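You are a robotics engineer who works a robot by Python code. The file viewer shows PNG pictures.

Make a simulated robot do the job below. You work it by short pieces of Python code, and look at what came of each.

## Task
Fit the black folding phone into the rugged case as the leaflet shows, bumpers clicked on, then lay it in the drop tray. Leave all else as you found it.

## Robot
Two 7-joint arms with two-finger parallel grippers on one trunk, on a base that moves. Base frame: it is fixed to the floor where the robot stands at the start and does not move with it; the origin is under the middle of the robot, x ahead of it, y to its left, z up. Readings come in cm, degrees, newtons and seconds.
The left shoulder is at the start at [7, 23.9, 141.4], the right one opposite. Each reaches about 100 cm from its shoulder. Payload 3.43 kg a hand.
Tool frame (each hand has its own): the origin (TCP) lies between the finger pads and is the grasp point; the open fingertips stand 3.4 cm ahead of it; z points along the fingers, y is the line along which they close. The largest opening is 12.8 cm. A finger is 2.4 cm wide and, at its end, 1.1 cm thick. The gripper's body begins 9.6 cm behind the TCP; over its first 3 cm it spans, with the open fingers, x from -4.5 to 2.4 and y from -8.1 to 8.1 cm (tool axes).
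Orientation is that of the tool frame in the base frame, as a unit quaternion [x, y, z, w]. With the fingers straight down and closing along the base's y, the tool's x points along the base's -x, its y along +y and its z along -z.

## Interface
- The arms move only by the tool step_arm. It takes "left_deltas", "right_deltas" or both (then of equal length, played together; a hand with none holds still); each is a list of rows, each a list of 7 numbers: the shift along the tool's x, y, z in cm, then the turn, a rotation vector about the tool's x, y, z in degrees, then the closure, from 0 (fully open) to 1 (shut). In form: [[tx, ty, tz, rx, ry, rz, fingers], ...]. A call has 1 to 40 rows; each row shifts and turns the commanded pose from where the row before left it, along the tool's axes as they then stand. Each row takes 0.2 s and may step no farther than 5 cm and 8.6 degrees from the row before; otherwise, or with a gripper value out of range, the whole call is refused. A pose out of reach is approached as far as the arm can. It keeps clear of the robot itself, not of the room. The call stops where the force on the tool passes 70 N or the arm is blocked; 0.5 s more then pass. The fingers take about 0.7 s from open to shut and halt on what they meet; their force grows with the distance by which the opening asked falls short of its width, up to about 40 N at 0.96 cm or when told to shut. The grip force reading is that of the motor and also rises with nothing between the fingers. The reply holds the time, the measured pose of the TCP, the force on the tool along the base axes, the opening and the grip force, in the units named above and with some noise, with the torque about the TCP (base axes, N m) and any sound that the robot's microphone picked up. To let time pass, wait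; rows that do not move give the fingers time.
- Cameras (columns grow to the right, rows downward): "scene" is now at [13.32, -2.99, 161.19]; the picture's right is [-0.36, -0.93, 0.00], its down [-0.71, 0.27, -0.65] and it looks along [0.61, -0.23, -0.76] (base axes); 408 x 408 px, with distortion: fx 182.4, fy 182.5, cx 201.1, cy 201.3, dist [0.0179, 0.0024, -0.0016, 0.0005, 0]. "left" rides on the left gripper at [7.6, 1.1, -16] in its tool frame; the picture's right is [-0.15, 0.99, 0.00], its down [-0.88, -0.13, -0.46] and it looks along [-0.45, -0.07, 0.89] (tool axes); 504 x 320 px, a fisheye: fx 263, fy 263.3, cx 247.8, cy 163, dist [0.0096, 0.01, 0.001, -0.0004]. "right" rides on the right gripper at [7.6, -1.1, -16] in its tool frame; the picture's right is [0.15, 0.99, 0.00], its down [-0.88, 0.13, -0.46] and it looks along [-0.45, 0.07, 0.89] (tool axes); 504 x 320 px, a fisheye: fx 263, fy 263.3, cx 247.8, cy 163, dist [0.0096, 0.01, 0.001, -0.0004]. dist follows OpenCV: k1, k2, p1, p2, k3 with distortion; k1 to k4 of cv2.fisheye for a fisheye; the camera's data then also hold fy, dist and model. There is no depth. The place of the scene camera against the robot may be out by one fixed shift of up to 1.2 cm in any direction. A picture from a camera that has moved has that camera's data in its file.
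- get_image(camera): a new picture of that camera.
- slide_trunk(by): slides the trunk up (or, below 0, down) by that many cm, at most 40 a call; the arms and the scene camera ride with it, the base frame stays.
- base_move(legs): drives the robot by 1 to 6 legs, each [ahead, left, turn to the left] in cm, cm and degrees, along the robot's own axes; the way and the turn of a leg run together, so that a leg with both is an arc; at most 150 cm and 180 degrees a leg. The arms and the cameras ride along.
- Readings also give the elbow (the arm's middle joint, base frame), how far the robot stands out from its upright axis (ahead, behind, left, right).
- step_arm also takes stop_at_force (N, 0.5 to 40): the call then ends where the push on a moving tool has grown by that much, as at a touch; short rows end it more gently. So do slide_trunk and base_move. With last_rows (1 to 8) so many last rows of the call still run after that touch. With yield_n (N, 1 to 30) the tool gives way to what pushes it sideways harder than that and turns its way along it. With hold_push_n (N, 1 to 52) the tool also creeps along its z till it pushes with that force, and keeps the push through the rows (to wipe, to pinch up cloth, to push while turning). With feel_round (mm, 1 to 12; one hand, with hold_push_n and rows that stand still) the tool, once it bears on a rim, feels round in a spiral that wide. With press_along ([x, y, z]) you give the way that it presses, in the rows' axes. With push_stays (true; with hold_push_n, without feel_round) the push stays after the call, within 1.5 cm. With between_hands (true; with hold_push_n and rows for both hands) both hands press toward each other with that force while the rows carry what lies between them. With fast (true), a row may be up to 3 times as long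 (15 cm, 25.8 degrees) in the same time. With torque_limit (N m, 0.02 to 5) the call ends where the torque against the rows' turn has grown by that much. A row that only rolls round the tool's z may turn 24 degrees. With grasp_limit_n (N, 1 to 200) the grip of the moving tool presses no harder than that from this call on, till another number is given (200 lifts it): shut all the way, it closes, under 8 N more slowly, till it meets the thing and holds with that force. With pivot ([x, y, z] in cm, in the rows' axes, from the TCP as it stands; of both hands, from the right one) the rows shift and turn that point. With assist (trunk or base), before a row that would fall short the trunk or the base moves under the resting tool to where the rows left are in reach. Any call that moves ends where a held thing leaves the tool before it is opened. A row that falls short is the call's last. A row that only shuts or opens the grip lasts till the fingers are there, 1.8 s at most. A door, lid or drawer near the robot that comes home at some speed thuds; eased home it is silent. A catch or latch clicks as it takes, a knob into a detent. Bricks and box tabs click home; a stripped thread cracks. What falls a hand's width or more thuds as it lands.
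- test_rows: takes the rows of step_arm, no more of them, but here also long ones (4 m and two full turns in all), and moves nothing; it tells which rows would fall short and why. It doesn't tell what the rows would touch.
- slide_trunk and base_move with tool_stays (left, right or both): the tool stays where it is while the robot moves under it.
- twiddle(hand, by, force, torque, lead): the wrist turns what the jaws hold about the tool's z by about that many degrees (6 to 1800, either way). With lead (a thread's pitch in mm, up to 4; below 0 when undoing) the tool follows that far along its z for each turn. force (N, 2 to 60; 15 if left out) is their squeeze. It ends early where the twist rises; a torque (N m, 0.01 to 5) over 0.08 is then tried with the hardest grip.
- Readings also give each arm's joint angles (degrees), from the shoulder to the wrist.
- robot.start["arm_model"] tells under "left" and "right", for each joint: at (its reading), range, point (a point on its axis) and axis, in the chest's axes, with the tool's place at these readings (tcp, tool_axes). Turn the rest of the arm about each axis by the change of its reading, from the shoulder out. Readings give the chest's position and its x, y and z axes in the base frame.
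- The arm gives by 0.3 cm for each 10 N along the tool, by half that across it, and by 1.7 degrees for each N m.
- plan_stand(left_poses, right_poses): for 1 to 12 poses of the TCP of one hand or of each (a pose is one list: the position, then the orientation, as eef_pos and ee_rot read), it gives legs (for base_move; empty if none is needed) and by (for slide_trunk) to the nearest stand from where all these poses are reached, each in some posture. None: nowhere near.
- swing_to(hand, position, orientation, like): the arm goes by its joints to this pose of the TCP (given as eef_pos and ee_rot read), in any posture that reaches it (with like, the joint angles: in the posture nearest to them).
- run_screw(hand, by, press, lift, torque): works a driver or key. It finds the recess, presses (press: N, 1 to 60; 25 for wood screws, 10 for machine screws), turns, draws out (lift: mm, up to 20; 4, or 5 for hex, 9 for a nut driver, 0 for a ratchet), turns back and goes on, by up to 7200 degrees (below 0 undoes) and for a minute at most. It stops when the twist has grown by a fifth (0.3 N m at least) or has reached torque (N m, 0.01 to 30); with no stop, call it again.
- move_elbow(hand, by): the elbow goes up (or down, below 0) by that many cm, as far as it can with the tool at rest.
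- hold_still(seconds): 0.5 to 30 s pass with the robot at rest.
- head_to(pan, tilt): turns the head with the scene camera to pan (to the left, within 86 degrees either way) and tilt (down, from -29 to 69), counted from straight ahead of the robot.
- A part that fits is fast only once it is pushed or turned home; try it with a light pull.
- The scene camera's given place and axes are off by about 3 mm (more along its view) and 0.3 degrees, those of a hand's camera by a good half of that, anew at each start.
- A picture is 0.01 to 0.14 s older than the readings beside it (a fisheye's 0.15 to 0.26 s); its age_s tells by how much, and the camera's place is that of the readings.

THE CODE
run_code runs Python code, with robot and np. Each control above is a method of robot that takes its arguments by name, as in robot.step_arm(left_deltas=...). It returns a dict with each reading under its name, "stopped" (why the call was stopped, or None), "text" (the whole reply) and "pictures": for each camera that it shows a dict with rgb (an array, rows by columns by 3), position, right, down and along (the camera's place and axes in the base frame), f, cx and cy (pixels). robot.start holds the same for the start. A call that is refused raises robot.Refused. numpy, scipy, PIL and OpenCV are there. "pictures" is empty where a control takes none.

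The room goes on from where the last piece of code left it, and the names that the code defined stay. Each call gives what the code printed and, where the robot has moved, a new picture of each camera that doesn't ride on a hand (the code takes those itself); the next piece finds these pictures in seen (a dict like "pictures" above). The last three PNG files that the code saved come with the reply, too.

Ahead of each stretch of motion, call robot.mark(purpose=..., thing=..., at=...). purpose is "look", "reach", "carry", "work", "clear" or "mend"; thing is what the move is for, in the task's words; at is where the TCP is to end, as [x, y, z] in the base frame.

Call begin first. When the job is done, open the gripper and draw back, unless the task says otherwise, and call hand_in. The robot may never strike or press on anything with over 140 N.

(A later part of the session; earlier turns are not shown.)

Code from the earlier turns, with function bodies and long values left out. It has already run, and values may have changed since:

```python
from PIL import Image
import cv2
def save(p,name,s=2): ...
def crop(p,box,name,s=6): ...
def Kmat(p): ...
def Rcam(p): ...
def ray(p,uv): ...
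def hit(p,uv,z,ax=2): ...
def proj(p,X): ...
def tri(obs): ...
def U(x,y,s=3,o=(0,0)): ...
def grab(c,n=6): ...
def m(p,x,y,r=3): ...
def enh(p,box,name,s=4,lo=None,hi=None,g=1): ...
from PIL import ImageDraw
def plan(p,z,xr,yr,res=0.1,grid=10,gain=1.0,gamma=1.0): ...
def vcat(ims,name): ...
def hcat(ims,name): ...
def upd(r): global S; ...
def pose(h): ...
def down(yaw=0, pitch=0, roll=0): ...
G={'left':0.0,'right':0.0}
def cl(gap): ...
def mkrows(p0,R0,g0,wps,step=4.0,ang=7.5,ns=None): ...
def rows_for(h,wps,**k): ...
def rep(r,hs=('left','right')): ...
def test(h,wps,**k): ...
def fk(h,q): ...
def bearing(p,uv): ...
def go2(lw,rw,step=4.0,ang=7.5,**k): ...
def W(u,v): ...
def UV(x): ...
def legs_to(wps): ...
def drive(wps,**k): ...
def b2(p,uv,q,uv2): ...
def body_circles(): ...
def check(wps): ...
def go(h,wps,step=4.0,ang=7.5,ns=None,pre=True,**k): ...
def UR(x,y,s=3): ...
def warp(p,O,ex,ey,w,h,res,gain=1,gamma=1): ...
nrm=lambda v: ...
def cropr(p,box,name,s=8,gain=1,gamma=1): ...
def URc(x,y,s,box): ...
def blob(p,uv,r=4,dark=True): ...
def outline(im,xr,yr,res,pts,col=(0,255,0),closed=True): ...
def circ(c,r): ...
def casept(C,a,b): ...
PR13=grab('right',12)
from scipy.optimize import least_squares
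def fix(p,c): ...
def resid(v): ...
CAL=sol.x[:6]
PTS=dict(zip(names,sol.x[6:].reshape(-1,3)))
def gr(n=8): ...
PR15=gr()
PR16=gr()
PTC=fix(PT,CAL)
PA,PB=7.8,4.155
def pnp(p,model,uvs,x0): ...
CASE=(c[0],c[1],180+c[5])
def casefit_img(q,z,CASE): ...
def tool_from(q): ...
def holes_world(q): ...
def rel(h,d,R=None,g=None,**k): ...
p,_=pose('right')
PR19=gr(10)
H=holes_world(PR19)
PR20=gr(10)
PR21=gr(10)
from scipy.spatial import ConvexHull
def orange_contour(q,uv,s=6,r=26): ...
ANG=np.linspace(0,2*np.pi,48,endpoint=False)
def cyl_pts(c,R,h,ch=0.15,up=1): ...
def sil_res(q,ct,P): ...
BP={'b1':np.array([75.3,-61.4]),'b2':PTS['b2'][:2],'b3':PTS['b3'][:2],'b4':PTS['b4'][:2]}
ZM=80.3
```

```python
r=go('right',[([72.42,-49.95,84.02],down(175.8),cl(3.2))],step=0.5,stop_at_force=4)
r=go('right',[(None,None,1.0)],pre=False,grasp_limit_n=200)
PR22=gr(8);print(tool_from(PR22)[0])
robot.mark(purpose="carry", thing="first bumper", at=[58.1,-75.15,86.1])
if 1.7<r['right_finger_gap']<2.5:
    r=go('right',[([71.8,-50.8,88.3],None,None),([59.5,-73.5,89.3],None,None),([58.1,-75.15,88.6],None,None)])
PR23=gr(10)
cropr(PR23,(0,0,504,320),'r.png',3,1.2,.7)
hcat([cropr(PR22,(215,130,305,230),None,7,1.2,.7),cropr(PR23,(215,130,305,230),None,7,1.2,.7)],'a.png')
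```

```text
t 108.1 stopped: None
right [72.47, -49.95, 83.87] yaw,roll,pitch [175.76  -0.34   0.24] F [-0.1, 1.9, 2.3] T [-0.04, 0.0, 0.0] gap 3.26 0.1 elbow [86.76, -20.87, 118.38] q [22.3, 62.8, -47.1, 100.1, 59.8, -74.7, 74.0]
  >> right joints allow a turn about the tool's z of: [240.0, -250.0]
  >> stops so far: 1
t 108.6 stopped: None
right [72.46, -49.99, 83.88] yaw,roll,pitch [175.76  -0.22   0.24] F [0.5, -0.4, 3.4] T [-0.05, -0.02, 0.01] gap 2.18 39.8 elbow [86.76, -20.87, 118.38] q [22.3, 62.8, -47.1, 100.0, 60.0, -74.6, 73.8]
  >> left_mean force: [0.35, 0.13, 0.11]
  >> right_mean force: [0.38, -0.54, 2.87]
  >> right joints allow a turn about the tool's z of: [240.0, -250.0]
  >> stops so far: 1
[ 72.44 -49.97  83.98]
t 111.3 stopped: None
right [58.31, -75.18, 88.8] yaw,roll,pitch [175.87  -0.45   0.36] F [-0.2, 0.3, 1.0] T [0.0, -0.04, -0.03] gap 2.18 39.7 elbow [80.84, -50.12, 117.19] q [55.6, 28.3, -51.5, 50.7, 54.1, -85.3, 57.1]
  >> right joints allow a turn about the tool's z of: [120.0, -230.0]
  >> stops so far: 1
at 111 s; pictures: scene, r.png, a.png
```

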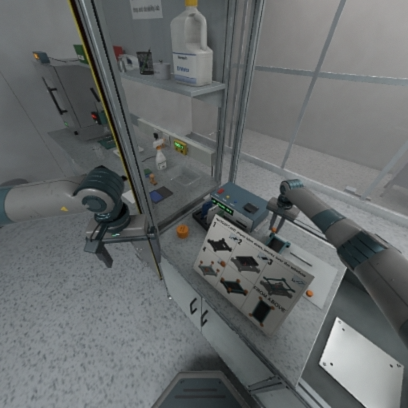

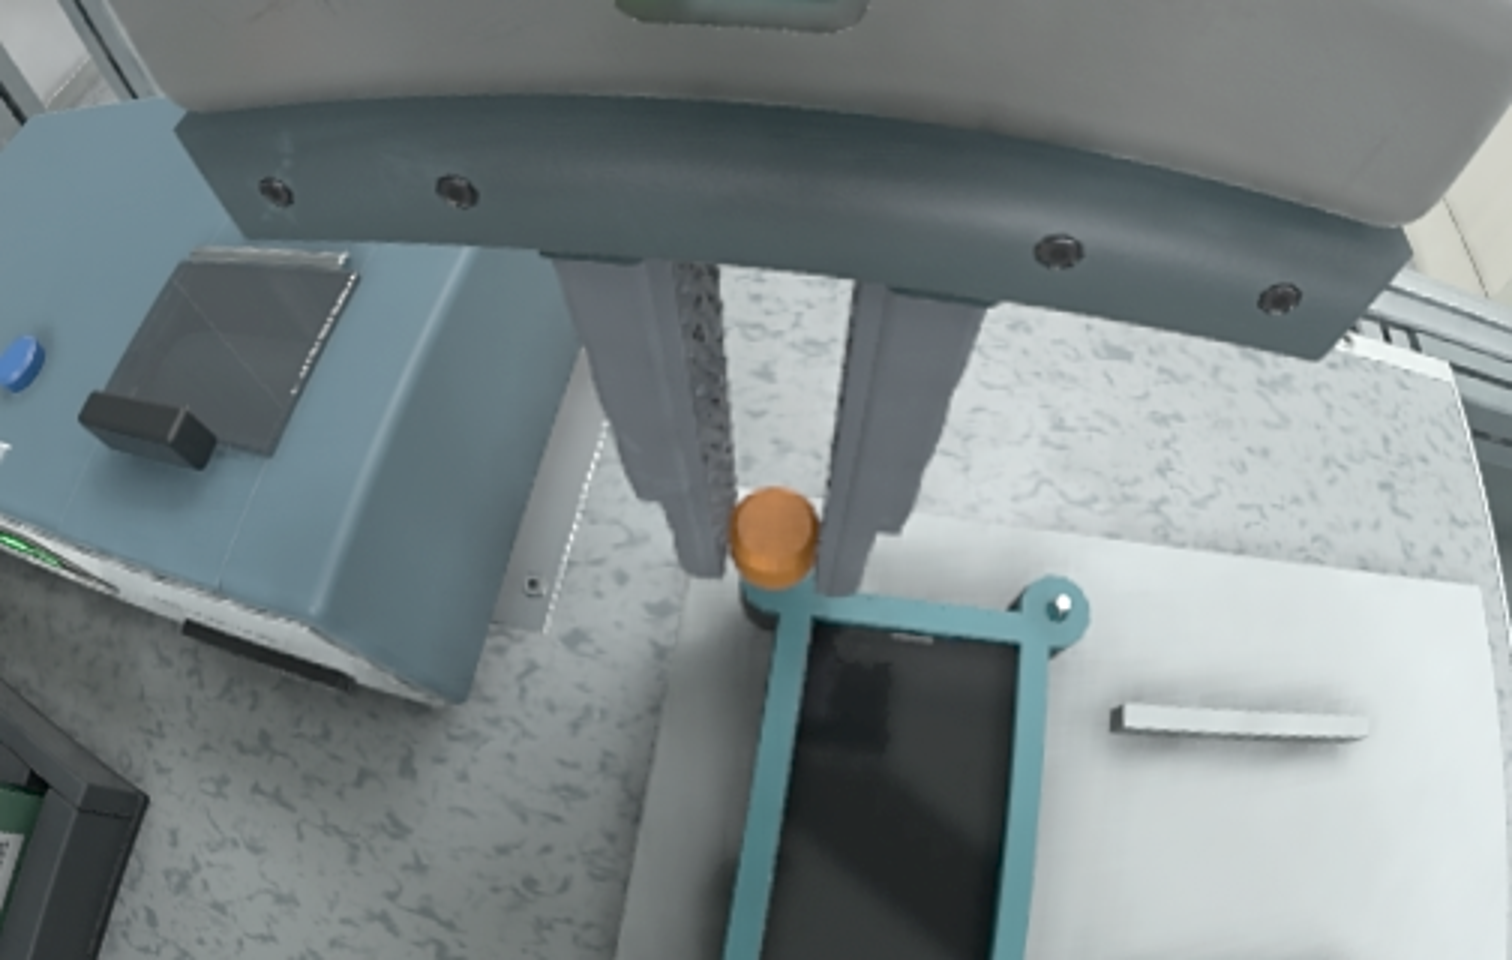

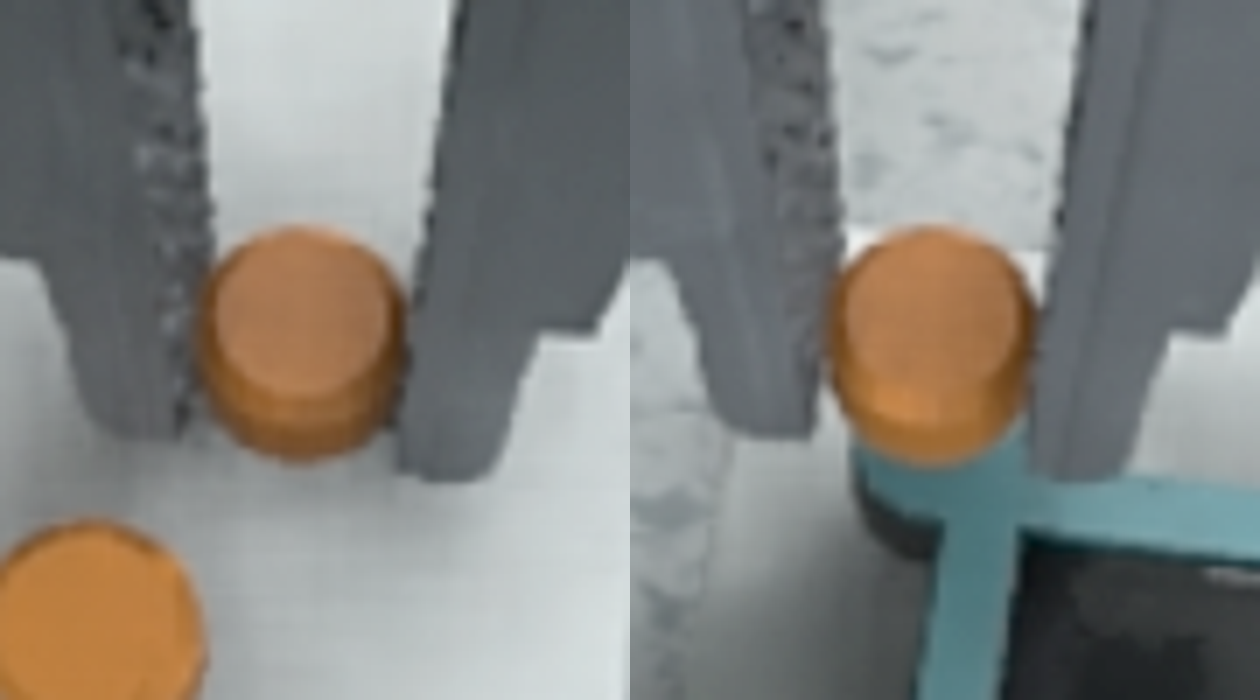

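```python
def held_bumper(q,zb=3.4):
    qq=dict(PTC);qq['rgb']=q['rgb']
    ct=orange_contour(qq,proj(qq,[0,0,zb-0.7]))
    s=least_squares(lambda v:sil_res(qq,ct,cyl_pts([v[0],v[1],zb],v[2],v[3],up=-1)),[0,0,1.1,1.25],loss='soft_l1',f_scale=0.3)
    t,Rt=tool_from(q);w=t+Rt@np.array([s.x[0],s.x[1],zb]);print('held',s.x,'world',w);return w
def edge_fit(q,C,z,skip=(),zsig=0.15,show='a.png',tilt=False,gap=2.2):
    # top-face edges of the teal frame that are not backed by a visible side face
    E=[]
    oa,ob,ia,ib=PA-0.25,PB-0.25,PA-1.1,PB-1.1
    for s in (1,-1):
        for a in np.arange(-6.3,6.31,0.3): E+=[((a,s*ob),(0,s)),((a,s*ib),(0,-s))]
        for b in np.arange(-2.7,2.71,0.2): E+=[((s*oa,b),(s,0)),((s*ia,b),(-s,0))]
        for s2 in (1,-1):
            if (s,s2) in skip: continue
            for t in np.radians(np.arange(-85,176,8)): E.append(((s*(PA+1.1*np.cos(t)),s2*(PB+1.1*np.sin(t))),(s*np.cos(t),s2*np.sin(t))))
    P=np.array([e[0] for e in E]);N=np.array([e[1] for e in E],float)
    img=q['rgb'].astype(np.float32);teal=((img[...,1]+img[...,2])/2-img[...,0])/(img.mean(2)+12)
    t,Rt=tool_from(q)
    hulls=[ConvexHull(proj(q,np.array([[x,sg*y,zz] for x in(-1.5,1.5) for y,zz in((gap/2-0.2,3.6),(gap/2+1.3,3.6),(gap/2+2.2,0),(gap/2+2.4,-8),(gap/2-0.2,-8))])@Rt.T+t)).equations for sg in (1,-1)]
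    hulls.append(ConvexHull(proj(q,cyl_pts([0,0,3.8],1.35,1.9,up=-1)@Rt.T+t)).equations)
    for s in skip: hulls.append(ConvexHull(proj(q,cyl_pts([*casept(C,s[0]*PA,s[1]*PB),z],1.4,1.5))).equations)
    def w(v,P,dz):
        c,s=np.cos(np.radians(v[2])),np.sin(np.radians(v[2]));return np.c_[v[0]+P[:,0]*c-P[:,1]*s,v[1]+P[:,0]*s+P[:,1]*c,v[3]+dz+0*P[:,0]]
    v=np.array([*C,z],float)
    for rng in (0.42,0.3,0.2):
        X=w(v,P,0);Nw=w(v,P+N,0)-X;dz=np.where(((q['position']-X)*Nw).sum(1)>0,-0.3,0.0)
        ds=np.linspace(-rng,rng,41);prof=[]
        for d in ds:
            uv=proj(q,w(v,P+N*d,dz)).astype(np.float32);prof.append(cv2.remap(img,uv[:,:1],uv[:,1:],cv2.INTER_CUBIC)[:,0])
        prof=np.array(prof);uv=proj(q,w(v,P,dz));tl=((prof[...,1]+prof[...,2])/2-prof[...,0])
        Xt=(w(v,P,dz)-q['position'])@Rt
        ok=(uv[:,0]>4)&(uv[:,0]<499)&(uv[:,1]>4)&(-Xt[:,0]/Xt[:,2]<0.82)
        for H_ in hulls: ok&=(uv@H_[:,:2].T+H_[:,2]).max(1)>0
        off=np.zeros(len(P))
        for i in np.where(ok)[0]:
            f=tl[:,i];hi=f[:20].max();lo=f[20:].min()
            if hi-lo<12: ok[i]=False;continue
            th=lo+(hi-lo)*(0.5 if dz[i]==0 else 0.35);j=np.where((f[:-1]>=th)&(f[1:]<th))[0]
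            if len(j)==0: ok[i]=False;continue
            j=j[np.argmin(abs(j-20))];off[i]=ds[j]+(f[j]-th)/(f[j]-f[j+1])*(ds[1]-ds[0])
        obs=proj(q,w(v,P+N*off[:,None],dz))[ok];T=np.c_[-N[:,1],N[:,0]]
        tn=(proj(q,w(v,P+T*0.05,dz))-uv)[ok];nn=np.c_[-tn[:,1],tn[:,0]];nn/=np.linalg.norm(nn,axis=1)[:,None]
        s=least_squares(lambda u:np.r_[((proj(q,w(u,P+N*u[4],dz))[ok]-obs)*nn).sum(1),(u[3]-z)/zsig*1.5],[*v,0],loss='soft_l1',f_scale=0.4);v=s.x[:4]
    print('case',s.x,'n',ok.sum(),'rms',np.sqrt(np.mean(s.fun**2)).round(2))
    if show:
        im=Image.fromarray(q['rgb']).resize((504*4,320*4),Image.BICUBIC);d=ImageDraw.Draw(im)
        for (a,b),o in zip((proj(q,w(v,P,dz))+.5)*4-.5,ok): d.ellipse([a-1,b-1,a+1,b+1],fill=(255,255,0) if o else (255,0,0))
        im.crop((400,0,1650,1000)).rotate(180).save(show)
    return tuple(v[:3]),v[3]
print(edge_fit(PR20,CASE,82.5,gap=9.2,show=None))
CASE,ZF=edge_fit(PR23,CASE,82.5)
wb=held_bumper(PR23);print('pin',casept(CASE,PA,PB),'need',casept(CASE,PA,PB)-wb[:2])
```

```text
case [ 66.13 -71.55 175.67  82.98   0.01] n 416 rms 0.34
((np.float64(66.12647885020543), np.float64(-71.55307457280547), np.float64(175.6715662521817)), np.float64(82.97978090133871))
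case [ 66.29 -71.51 175.93  83.01   0.01] n 203 rms 0.41
held [0.15 0.07 1.04 1.77] world [ 58.43 -75.25  85.35]
pin [ 58.22 -75.11] need [-0.21  0.14]
at 111 s; pictures: a.png
```

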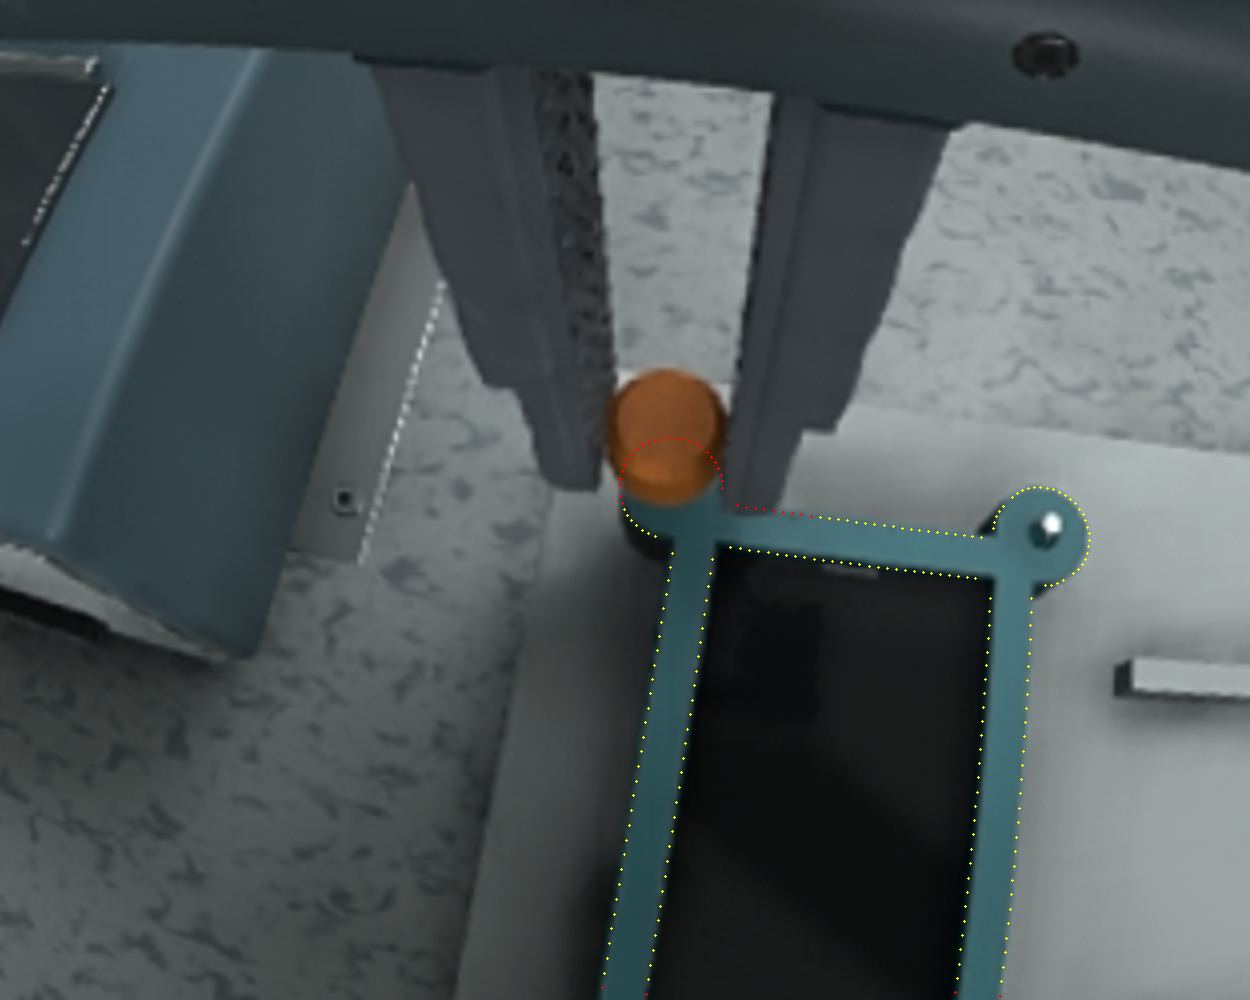

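```python
DIM=np.array([PA-0.25,PB-0.25,PA-1.1,PB-1.1])
def edge_fit(q,C,z,skip=(),zsig=0.15,show='a.png',gap=2.2,dims=False):
    global DIM
    E=[]
    oa,ob,ia,ib=DIM
    for s in (1,-1):
        for a in np.arange(-6.3,6.31,0.3): E+=[((a,s*ob),(0,s),1),((a,s*ib),(0,-s),3)]
        for b in np.arange(-2.7,2.71,0.2): E+=[((s*oa,b),(s,0),0),((s*ia,b),(-s,0),2)]
        for s2 in (1,-1):
            if (s,s2) in skip: continue
            for t in np.radians(np.arange(-85,176,8)): E.append(((s*(PA+1.1*np.cos(t)),s2*(PB+1.1*np.sin(t))),(s*np.cos(t),s2*np.sin(t)),4))
    P=np.array([e[0] for e in E]);N=np.array([e[1] for e in E],float);K=np.array([e[2] for e in E])
    img=q['rgb'].astype(np.float32)
    t,Rt=tool_from(q)
    hulls=[ConvexHull(proj(q,np.array([[x,sg*y,zz] for x in(-1.5,1.5) for y,zz in((gap/2-0.2,3.6),(gap/2+1.3,3.6),(gap/2+2.2,0),(gap/2+2.4,-8),(gap/2-0.2,-8))])@Rt.T+t)).equations for sg in (1,-1)]
    hulls.append(ConvexHull(proj(q,cyl_pts([0,0,3.8],1.35,1.9,up=-1)@Rt.T+t)).equations)
    for s in skip: hulls.append(ConvexHull(proj(q,cyl_pts([*casept(C,s[0]*PA,s[1]*PB),z],1.45,1.7))).equations)
    def w(v,P,dz):
        c,s=np.cos(np.radians(v[2])),np.sin(np.radians(v[2]));return np.c_[v[0]+P[:,0]*c-P[:,1]*s,v[1]+P[:,0]*s+P[:,1]*c,v[3]+dz+0*P[:,0]]
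    v=np.array([*C,z],float)
    for rng in (0.42,0.3,0.25):
        X=w(v,P,0);Nw=w(v,P+N,0)-X;fac=((q['position']-X)*Nw).sum(1)/(q['position'][2]-z);dz=np.where(fac>0,-0.25,0.0)
        ds=np.linspace(-rng,rng,41);prof=[]
        for d in ds:
            uv=proj(q,w(v,P+N*d,dz)).astype(np.float32);prof.append(cv2.remap(img,uv[:,:1],uv[:,1:],cv2.INTER_CUBIC)[:,0])
        prof=np.array(prof);uv=proj(q,w(v,P,dz));tl=((prof[...,1]+prof[...,2])/2-prof[...,0])
        Xt=(w(v,P,dz)-q['position'])@Rt
        ok=(uv[:,0]>4)&(uv[:,0]<499)&(uv[:,1]>4)&(-Xt[:,0]/Xt[:,2]<0.82)&(fac<0.12)
        for H_ in hulls: ok&=(uv@H_[:,:2].T+H_[:,2]).max(1)>0
        off=np.zeros(len(P))
        for i in np.where(ok)[0]:
            f=tl[:,i];hi=f[:20].max();lo=f[20:].min()
            if hi-lo<12: ok[i]=False;continue
            th=lo+(hi-lo)*0.5;j=np.where((f[:-1]>=th)&(f[1:]<th))[0]
            if len(j)==0: ok[i]=False;continue
            j=j[np.argmin(abs(j-20))];off[i]=ds[j]+(f[j]-th)/(f[j]-f[j+1])*(ds[1]-ds[0])
        obs=proj(q,w(v,P+N*off[:,None],dz))[ok];T=np.c_[-N[:,1],N[:,0]]
        tn=(proj(q,w(v,P+T*0.05,dz))-uv)[ok];nn=np.c_[-tn[:,1],tn[:,0]];nn/=np.linalg.norm(nn,axis=1)[:,None]
        ex=(lambda u:u[4:][K][:,None]) if dims else (lambda u:u[4])
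        s=least_squares(lambda u:np.r_[np.arcsinh(((proj(q,w(u,P+N*ex(u),dz))[ok]-obs)*nn).sum(1)*2)/2,(u[3]-z)/zsig],[*v]+[0]*(5 if dims else 1));v=s.x[:4]
    print('case',s.x,'n',ok.sum(),'rms',np.sqrt(np.mean(s.fun**2)).round(2))
    if dims: DIM=DIM+s.x[4:8]*[1,1,-1,-1];print(DIM)
    if show:
        im=Image.fromarray(q['rgb']).resize((504*4,320*4),Image.BICUBIC);d=ImageDraw.Draw(im)
        for (a,b),o in zip((proj(q,w(v,P,dz))+.5)*4-.5,ok): d.ellipse([a-1,b-1,a+1,b+1],fill=(255,255,0) if o else (255,0,0))
        im.crop((400,0,1650,1000)).rotate(180).save(show)
    return tuple(map(float,v[:3])),float(v[3])
edge_fit(PR20,CASE,82.6,gap=9.2,show=None,dims=True,zsig=2)
edge_fit(PR19,CASE,82.6,gap=7.8,show=None,zsig=2)
edge_fit(PR23,CASE,82.6,show=None,zsig=2)
CASE,ZF=edge_fit(PR23,CASE,82.65)
def orange_contour(q,uv,s=6,r=26):
    x0,y0=int(uv[0])-r,int(uv[1])-r
    pad=np.pad(q['rgb'],((40,40),(40,40),(0,0)),mode='edge')
    a=pad[y0+40:y0+40+2*r,x0+40:x0+40+2*r].astype(np.float32)
    a=cv2.resize(a,None,fx=s,fy=s,interpolation=cv2.INTER_CUBIC);o=(a[...,0]-a[...,2])
    mx=cv2.dilate(o,np.ones((3*s+1,3*s+1),np.uint8))
    m=((o>0.5*mx)&(o>15)).astype(np.uint8);n,l=cv2.connectedComponents(m);m=(l==l[r*s,r*s]).astype(np.uint8)
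    ct=max(cv2.findContours(m,cv2.RETR_EXTERNAL,cv2.CHAIN_APPROX_NONE)[0],key=len)[:,0,:][::4]
    return (ct+.5)/s-.5+[x0,y0]
wb=held_bumper(PR23);held_bumper(PR22);print('pin',casept(CASE,PA,PB),'need',casept(CASE,PA,PB)-wb[:2])
ZM=80.55
for nm,q in (('21',PR21),('16',PR16),('13',fix(PR13,CAL))):
    for b in BP:
        ct=orange_contour(q,proj(q,[*BP[b],81]))
        s=least_squares(lambda v:sil_res(q,ct,cyl_pts([v[0],v[1],ZM],v[2],v[3])),[*BP[b],1.07,1.3],loss='soft_l1',f_scale=0.3)
        print(nm,b,s.x,np.sqrt(np.mean(s.fun**2)).round(2))
```

```text
case [ 66.12 -71.56 175.68  82.91   0.05   0.05   0.03  -0.06   0.01] n 327 rms 0.14
[7.6  3.95 6.67 3.11]
case [ 66.1  -71.56 175.75  82.65   0.  ] n 213 rms 0.15
case [ 66.21 -71.46 175.79  82.7    0.02] n 136 rms 0.11
case [ 66.21 -71.46 175.78  82.7    0.02] n 136 rms 0.11
held [0.1  0.07 1.07 1.54] world [ 58.37 -75.25  85.35]
held [0.11 0.07 1.07 1.58] world [ 72.53 -50.04  80.58]
pin [ 58.12 -75.03] need [-0.25  0.21]
21 b1 [ 75.38 -61.34   1.1    1.34] 0.18
21 b2 [ 74.91 -56.08   1.1    1.41] 0.16
21 b3 [ 75.83 -51.82   1.14   1.02] 0.16
21 b4 [ 72.45 -49.93   1.1    1.39] 0.25
16 b1 [ 75.4  -61.46   1.12   1.31] 0.1
16 b2 [ 74.91 -56.14   1.1    1.36] 0.14
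16 b3 [ 75.92 -51.78   1.09   1.39] 0.16
16 b4 [ 72.45 -49.91   1.1    1.41] 0.17
13 b1 [ 75.32 -61.51   1.11   1.3 ] 0.38
13 b2 [ 74.83 -56.22   1.1    1.38] 0.2
13 b3 [ 75.85 -51.84   1.1    1.34] 0.17
13 b4 [ 72.37 -49.98   1.08   1.37] 0.17
at 111 s; pictures: a.png
```

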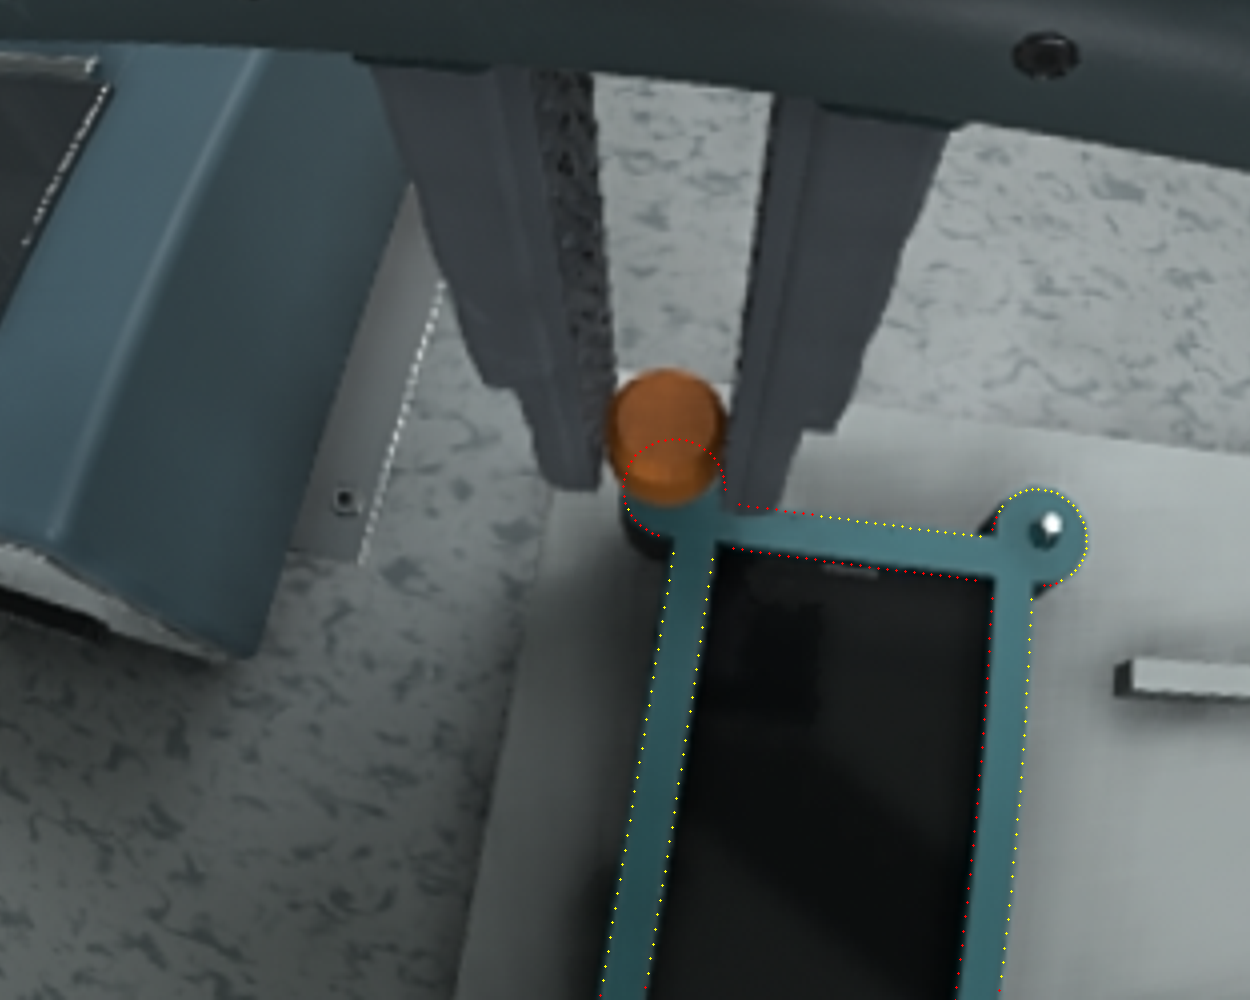

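```python
BP={'b1':np.array([75.37,-61.44]),'b2':np.array([74.88,-56.14]),'b3':np.array([75.86,-51.81])}
def aim(sa,sb,skip=(),zb=3.4):
    global CASE,ZF,PQ
    PQ=gr(10);CASE,ZF=edge_fit(PQ,CASE,82.72,skip=skip,zsig=0.08)
    wb=held_bumper(PQ,zb);d=casept(CASE,sa*PA,sb*PB)-wb[:2];print('need',d,'height over frame',round(wb[2]-ZF,2));return d,wb[2]-ZF
r=rel('right',[-0.23,0.2,-1.3],step=0.65,stop_at_force=4)
d,hh=aim(1,1)
```

```text
t 112.5 stopped: None
right [57.98, -74.94, 87.4] yaw,roll,pitch [175.87  -0.34   0.24] F [-0.5, 0.5, -0.1] T [0.03, -0.01, -0.03] gap 2.18 39.9 elbow [81.05, -50.42, 117.01] q [55.3, 27.5, -51.5, 48.0, 53.8, -83.5, 55.6]
  >> right joints allow a turn about the tool's z of: [120.0, -230.0]
  >> stops so far: 1
case [ 66.02 -71.52 175.78  82.55   0.01] n 129 rms 0.26
held [0.1  0.07 1.07 1.54] world [ 57.83 -75.07  83.82]
need [ 0.11 -0.02] height over frame 1.27
at 112 s; pictures: scene, a.png
```

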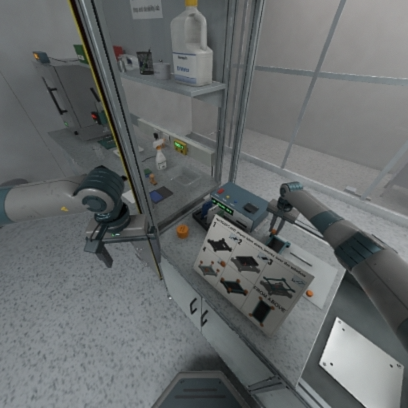

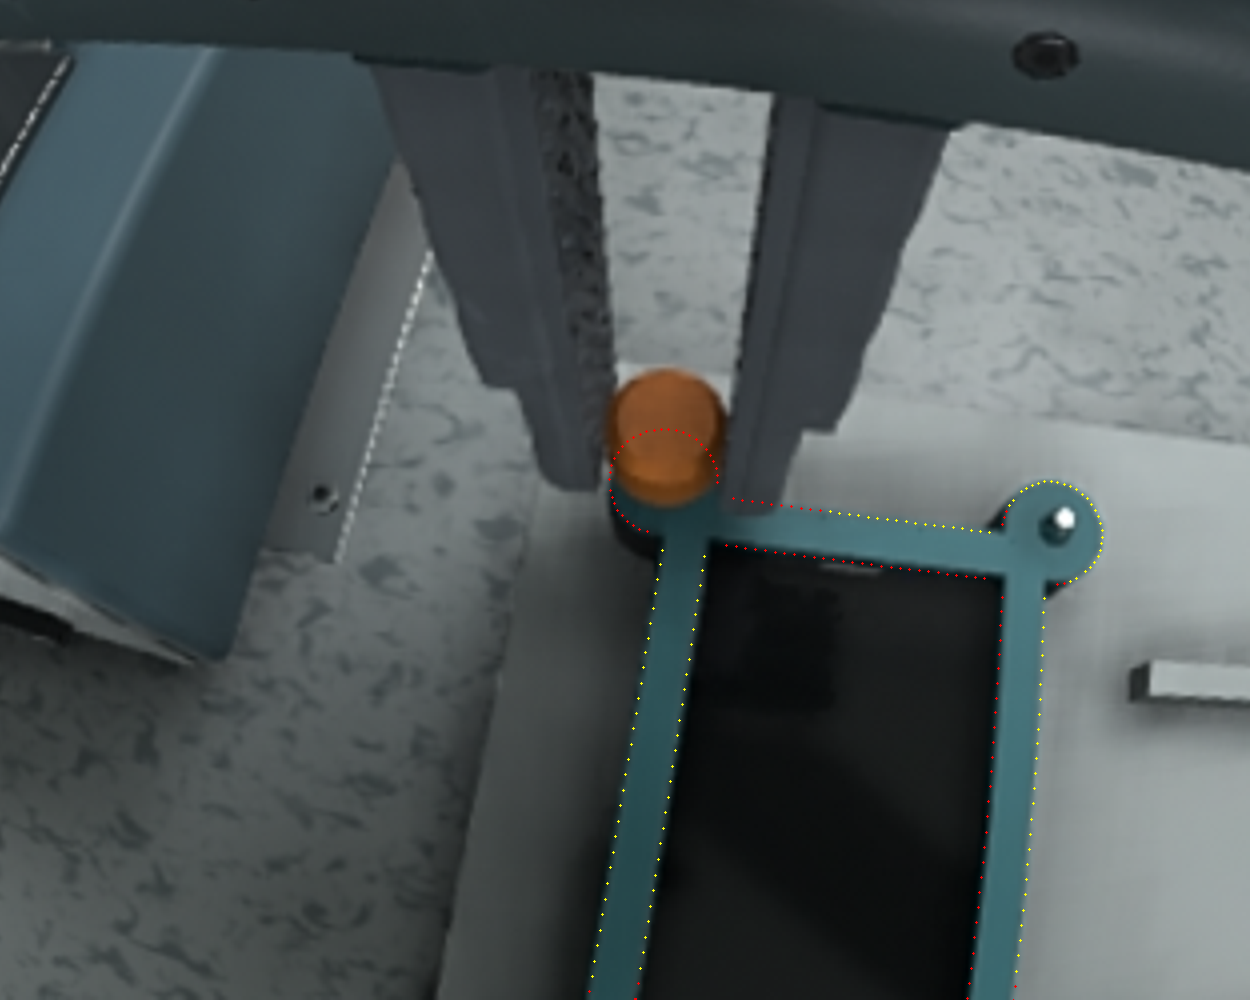

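```python
robot.mark(purpose="work", thing="first bumper", at=[58.1,-75.0,86.1])
p,_=pose('right')
r=go('right',[(p+[0.11,-0.02,-0.1],None,None),(p+[0.11,-0.02,-1.9],None,None)],step=0.15,stop_at_force=7)
d,hh=aim(1,1)
```

```text
t 115.1 stopped: stopped in row 11 (right hand): the force on the tool changed by as much as was asked; the commanded pose now lies on the row's line, as far along as the tool got
right [58.15, -74.9, 86.33] yaw,roll,pitch [175.87  -0.22   0.24] F [2.1, 0.9, -0.1] T [-0.1, 0.0, 0.0] gap 2.18 40.0 elbow [81.6, -50.79, 116.38] q [54.7, 26.9, -51.3, 46.7, 53.5, -82.4, 55.1]
  >> right joints allow a turn about the tool's z of: [150.0, -230.0]
  >> heard: snap
  >> stops so far: 1
  >> stopped in row 11 (right hand): the force on the tool changed by as much as was asked; the commanded pose now lies on the row's line, as far along as the tool got
case [ 66.21 -71.37 175.63  82.71   0.01] n 127 rms 0.11
held [0.12 0.08 1.06 1.59] world [ 58.26 -75.    82.96]
need [-0.15  0.07] height over frame 0.25
at 115 s; pictures: scene, a.png
```

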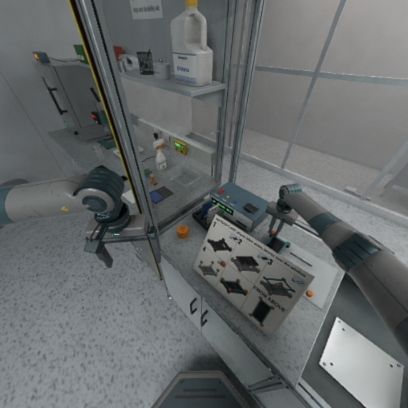

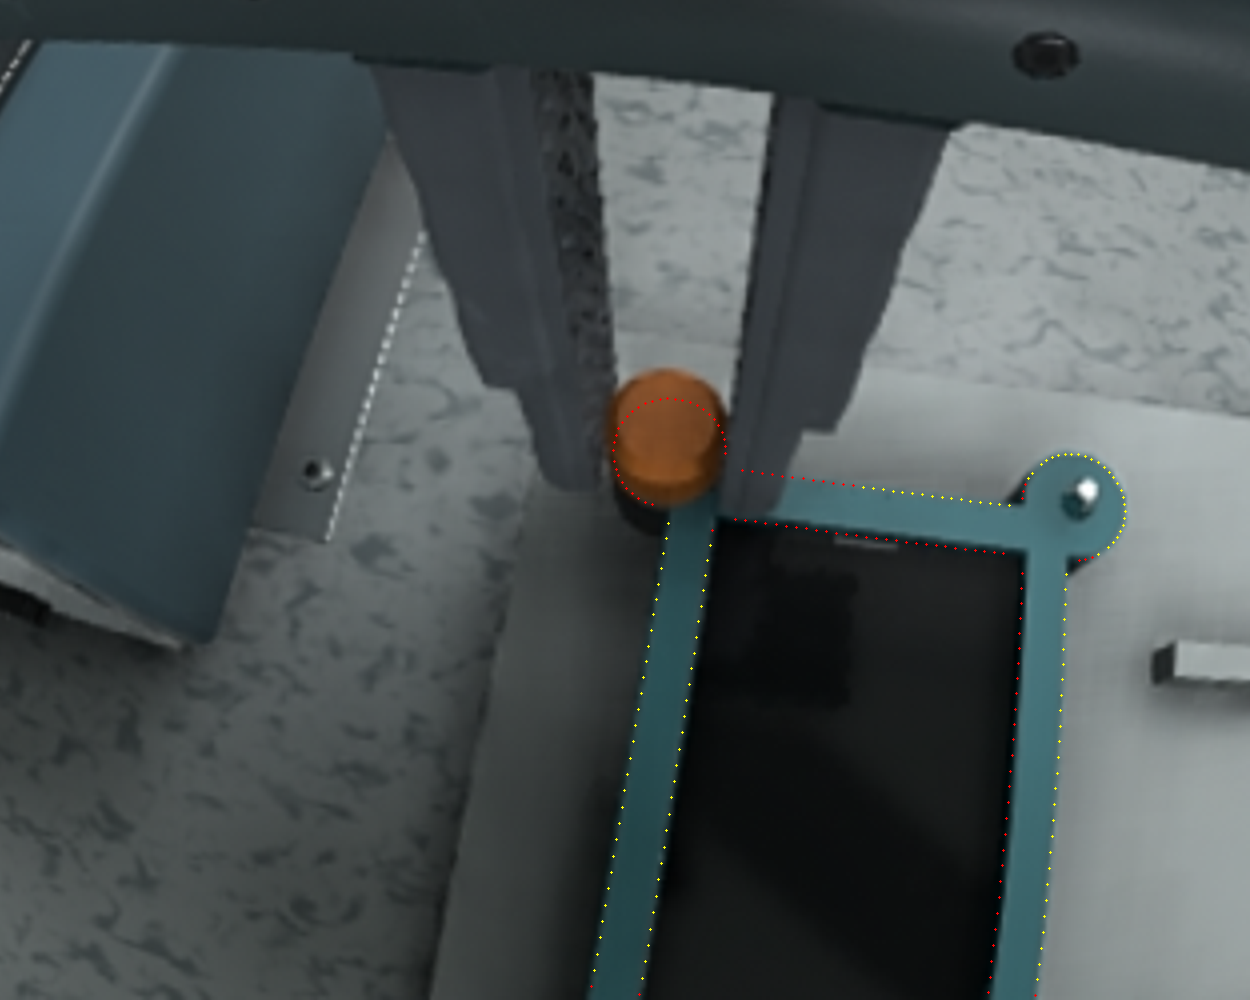

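```python
r=rel('right',[0,0,-0.9],step=0.15,stop_at_force=15,pre=False)
d,hh=aim(1,1)
r=rel('right',[0,0,0.35],step=0.2,extra=3,pre=False)
d,hh=aim(1,1)
```

```text
t 117.1 stopped: stopped in row 6 (right hand): the force on the tool changed by as much as was asked; the commanded pose now lies on the row's line, as far along as the tool got
right [58.14, -74.9, 86.33] yaw,roll,pitch [175.87  -0.22   0.24] F [2.9, -0.4, 3.8] T [-0.08, -0.03, -0.01] gap 2.18 40.2 elbow [81.56, -50.82, 116.61] q [54.8, 26.8, -51.1, 46.4, 53.4, -82.3, 54.8]
  >> right joints allow a turn about the tool's z of: [150.0, -230.0]
  >> stops so far: 1
  >> stopped in row 6 (right hand): the force on the tool changed by as much as was asked; the commanded pose now lies on the row's line, as far along as the tool got
case [ 66.19 -71.37 175.63  82.71   0.02] n 127 rms 0.11
held [0.12 0.08 1.07 1.58] world [ 58.25 -74.99  82.96]
need [-0.15  0.08] height over frame 0.25
t 118.2 stopped: None
right [58.0, -74.99, 86.39] yaw,roll,pitch [175.87  -0.1    0.35] F [1.0, 0.5, -2.7] T [-0.1, 0.1, -0.02] gap 2.18 40.1 elbow [81.46, -50.58, 116.24] q [54.6, 27.0, -51.1, 47.2, 53.2, -82.5, 55.3]
  >> left_mean force: [0.38, 0.27, -0.06]
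  >> right_mean force: [0.63, -0.11, -2.71]
  >> right joints allow a turn about the tool's z of: [150.0, -230.0]
  >> stops so far: 1
case [ 65.98 -71.56 175.58  82.75   0.02] n 127 rms 0.12
held [0.12 0.08 1.06 1.59] world [ 58.05 -75.19  83.05]
need [-0.17  0.08] height over frame 0.29
at 118 s; pictures: scene, a.png
```

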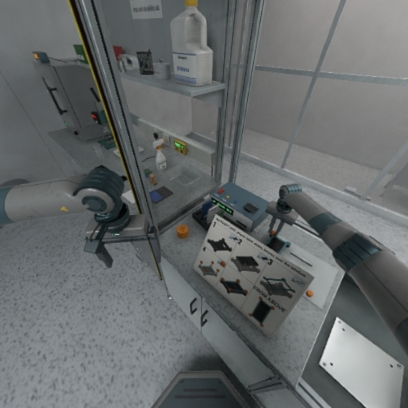

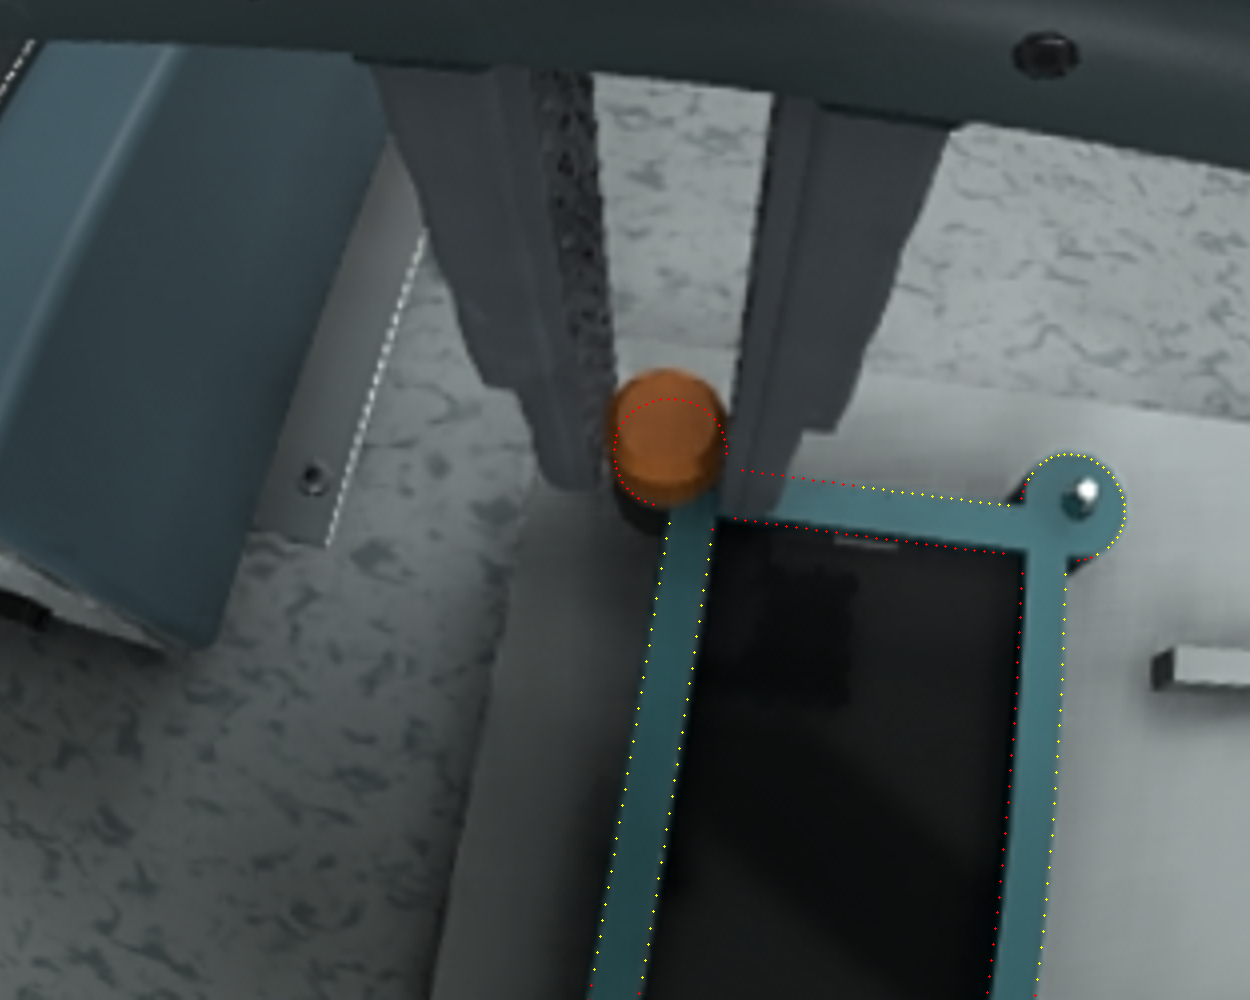

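```python
def release_and_hover(b,yaw,name,prev):
    p,_=pose('right')
    robot.mark(purpose="clear", thing=prev, at=[float(p[0]),float(p[1]),89.5])
    go('right',[(p+[0,0,-0.12],None,None),(None,None,cl(3.6))],pre=False)
    robot.mark(purpose="reach", thing=name, at=[*map(float,BP[b]),84.1])
    dirn=nrm(BP[b]-p[:2])
    go('right',[([p[0],p[1],89.2],None,None),([*(BP[b]-dirn*2),88.6],down(yaw),None),([*BP[b],86.0],None,None)],step=3.5)
    q=gr(8);ct=orange_contour(q,proj(q,[*BP[b],81.2]))
    s=least_squares(lambda v:sil_res(q,ct,cyl_pts([v[0],v[1],ZM],1.1,1.38)),[*BP[b]],loss='soft_l1',f_scale=0.3)
    t,Rt=tool_from(q);tip=t+Rt@np.array([0.03,0.05,3.4]);print('bumper',s.x,'tip',tip,'rms',np.sqrt(np.mean(s.fun**2)).round(2))
    cropr(q,(0,0,504,320),'r.png',2,1.2,.7)
    return s.x-tip[:2]
def pick_and_carry(d,sa,sb,yaw,name):
    assert np.linalg.norm(d)<0.6
    p,_=pose('right')
    r=go('right',[([p[0]+d[0],p[1]+d[1],85.5],None,None),([p[0]+d[0],p[1]+d[1],84.15],None,None)],step=0.5,stop_at_force=4)
    assert r['right_eef_pos'][2]<84.45
    r=go('right',[(None,None,1.0)],pre=False)
    assert 1.9<r['right_finger_gap']<2.4
    zg=(r['right_eef_pos'][2]+tool_from(gr(1))[0][2])/2
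    T=casept(CASE,sa*PA,sb*PB);p,_=pose('right');dirn=nrm(T-p[:2])
    robot.mark(purpose="carry", thing=name, at=[*map(float,T),86.4])
    go('right',[([*(p[:2]+dirn*0.7),88.0],None,None),([*(T-dirn*1.5),89.0],down(yaw),None),([*T,88.2],None,None)],step=3.5)
    return 3.65+max(zg-83.95,0)
d=release_and_hover('b3',200,'second bumper','first bumper');print(d)
```

```text
t 119.0 stopped: None
right [58.1, -74.77, 86.34] yaw,roll,pitch [175.64  -0.22   0.35] F [-0.5, -0.3, 0.3] T [0.01, -0.01, 0.01] gap 3.58 0.0 elbow [81.46, -50.58, 116.24] q [54.6, 27.0, -51.1, 47.1, 53.2, -82.5, 55.2]
  >> right joints allow a turn about the tool's z of: [150.0, -230.0]
  >> stops so far: 1
t 121.5 stopped: None
right [75.86, -51.84, 86.01] yaw,roll,pitch [-159.72    0.25   -0.07] F [-0.1, -0.4, -0.1] T [0.0, 0.01, -0.02] gap 3.58 0.1 elbow [86.59, -20.7, 118.57] q [22.7, 63.2, -48.0, 107.4, 59.1, -77.5, 56.0]
  >> right joints allow a turn about the tool's z of: [150.0, -230.0]
  >> stops so far: 1
bumper [ 76.01 -51.78] tip [ 75.8  -52.01  82.68] rms 0.23
[0.21 0.23]
at 122 s; pictures: scene, r.png
```

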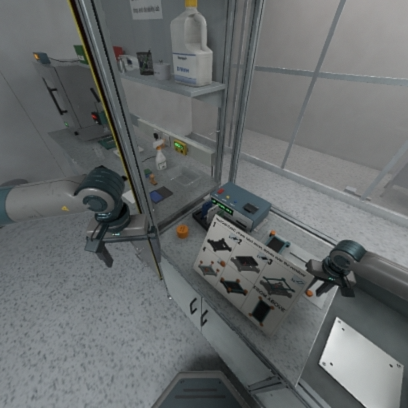

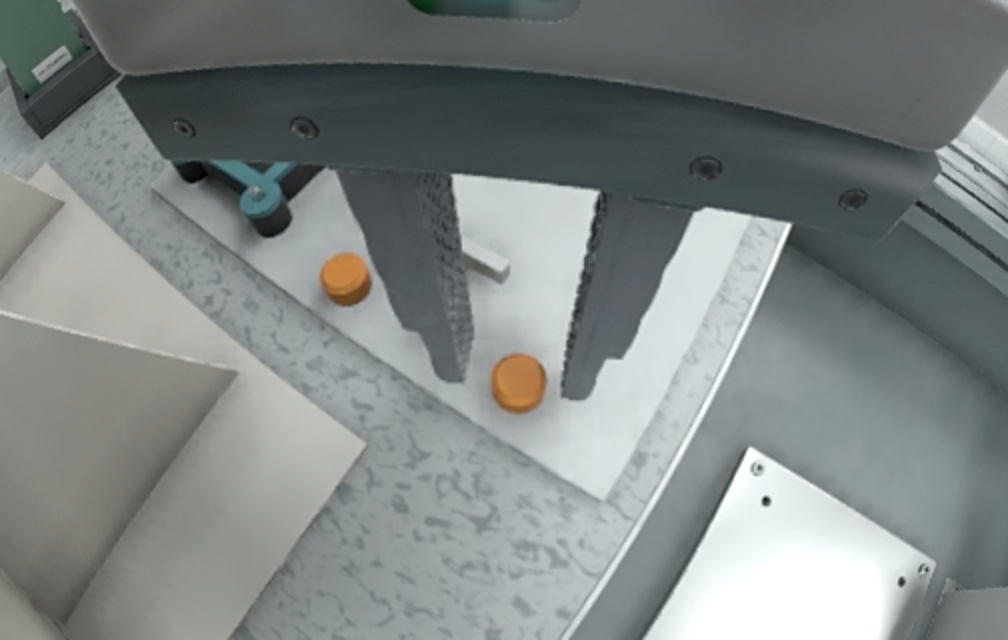

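```python
G['right']=cl(3.1)
zb=pick_and_carry(d,1,-1,180,'second bumper');print(zb)
d,hh=aim(1,-1,skip=[(1,1)],zb=zb)
```

```text
t 123.0 stopped: None
right [75.93, -51.46, 84.21] yaw,roll,pitch [-159.72    0.27   -0.19] F [0.4, 0.5, -0.3] T [-0.02, -0.04, 0.02] gap 3.09 0.0 elbow [87.14, -20.73, 117.95] q [21.6, 62.4, -48.4, 105.5, 58.1, -75.7, 55.1]
  >> right joints allow a turn about the tool's z of: [170.0, -230.0]
  >> stops so far: 1
t 123.7 stopped: None
right [75.93, -51.45, 84.19] yaw,roll,pitch [-159.72    0.31   -0.41] F [-0.2, 0.1, -0.4] T [0.01, 0.03, 0.0] gap 2.21 40.1 elbow [87.14, -20.73, 117.95] q [21.6, 62.4, -48.4, 105.4, 58.2, -75.8, 55.1]
  >> left_mean force: [-0.01, -0.11, 0.25]
  >> right_mean force: [-0.1, 0.19, 0.73]
  >> right joints allow a turn about the tool's z of: [170.0, -230.0]
  >> stops so far: 1
t 126.3 stopped: None
right [58.61, -66.99, 88.46] yaw,roll,pitch [-179.89   -0.12    0.57] F [0.3, 0.5, -0.2] T [-0.01, 0.0, 0.0] gap 2.21 40.3 elbow [80.89, -41.36, 115.63] q [48.4, 38.4, -47.9, 64.1, 55.8, -86.8, 54.0]
  >> right joints allow a turn about the tool's z of: [180.0, -230.0]
  >> stops so far: 1
3.9350533650172195
case [ 66.   -71.61 175.7   82.72   0.02] n 115 rms 0.09
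held [-0.2   0.09  1.07  1.72] world [ 58.21 -67.16  84.74]
need [0.33 0.28] height over frame 2.02
at 126 s; pictures: scene, a.png
```

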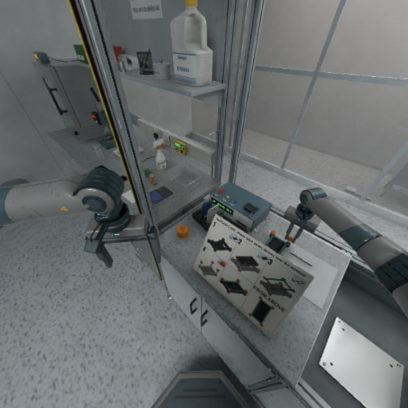

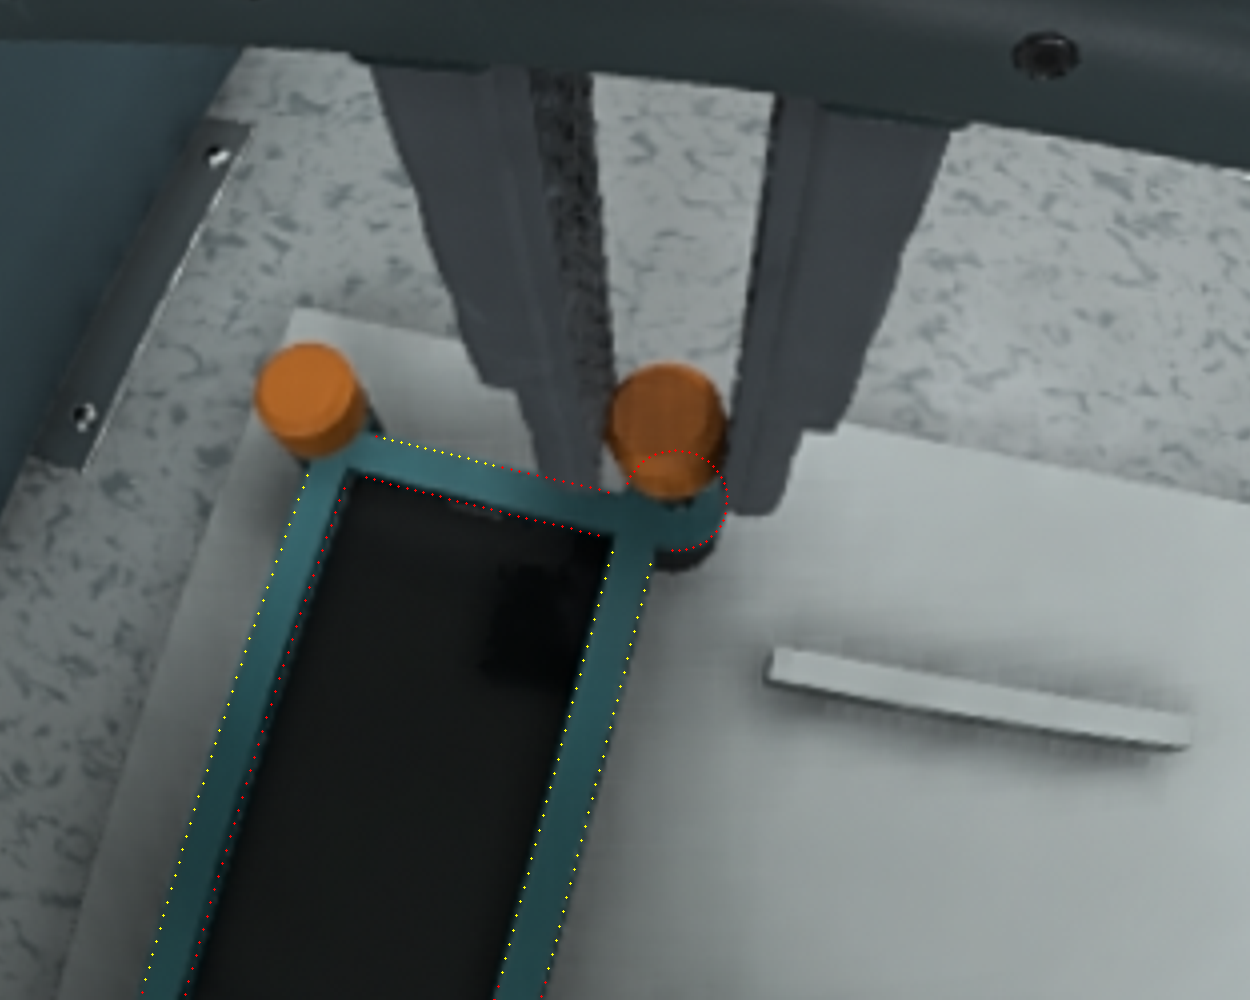

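```python
BIAS=np.array([-0.04,0.04])
r=rel('right',[*(d-BIAS)*0.9,-(hh-1.3)],step=0.45,stop_at_force=4)
d,hh=aim(1,-1,skip=[(1,1)],zb=zb)
```

```text
t 127.2 stopped: None
right [58.9, -66.62, 87.74] yaw,roll,pitch [180.    -0.11   0.57] F [0.2, 0.4, 0.2] T [0.01, 0.03, -0.02] gap 2.21 39.6 elbow [81.2, -41.27, 115.28] q [47.6, 38.5, -47.8, 64.4, 55.6, -86.1, 54.2]
  >> right joints allow a turn about the tool's z of: [180.0, -230.0]
  >> stops so far: 1
case [ 66.14 -71.36 175.59  82.62   0.01] n 116 rms 0.18
held [-0.22  0.09  1.08  1.68] world [ 58.55 -66.79  83.94]
need [0.13 0.18] height over frame 1.32
at 127 s; pictures: scene, a.png
```

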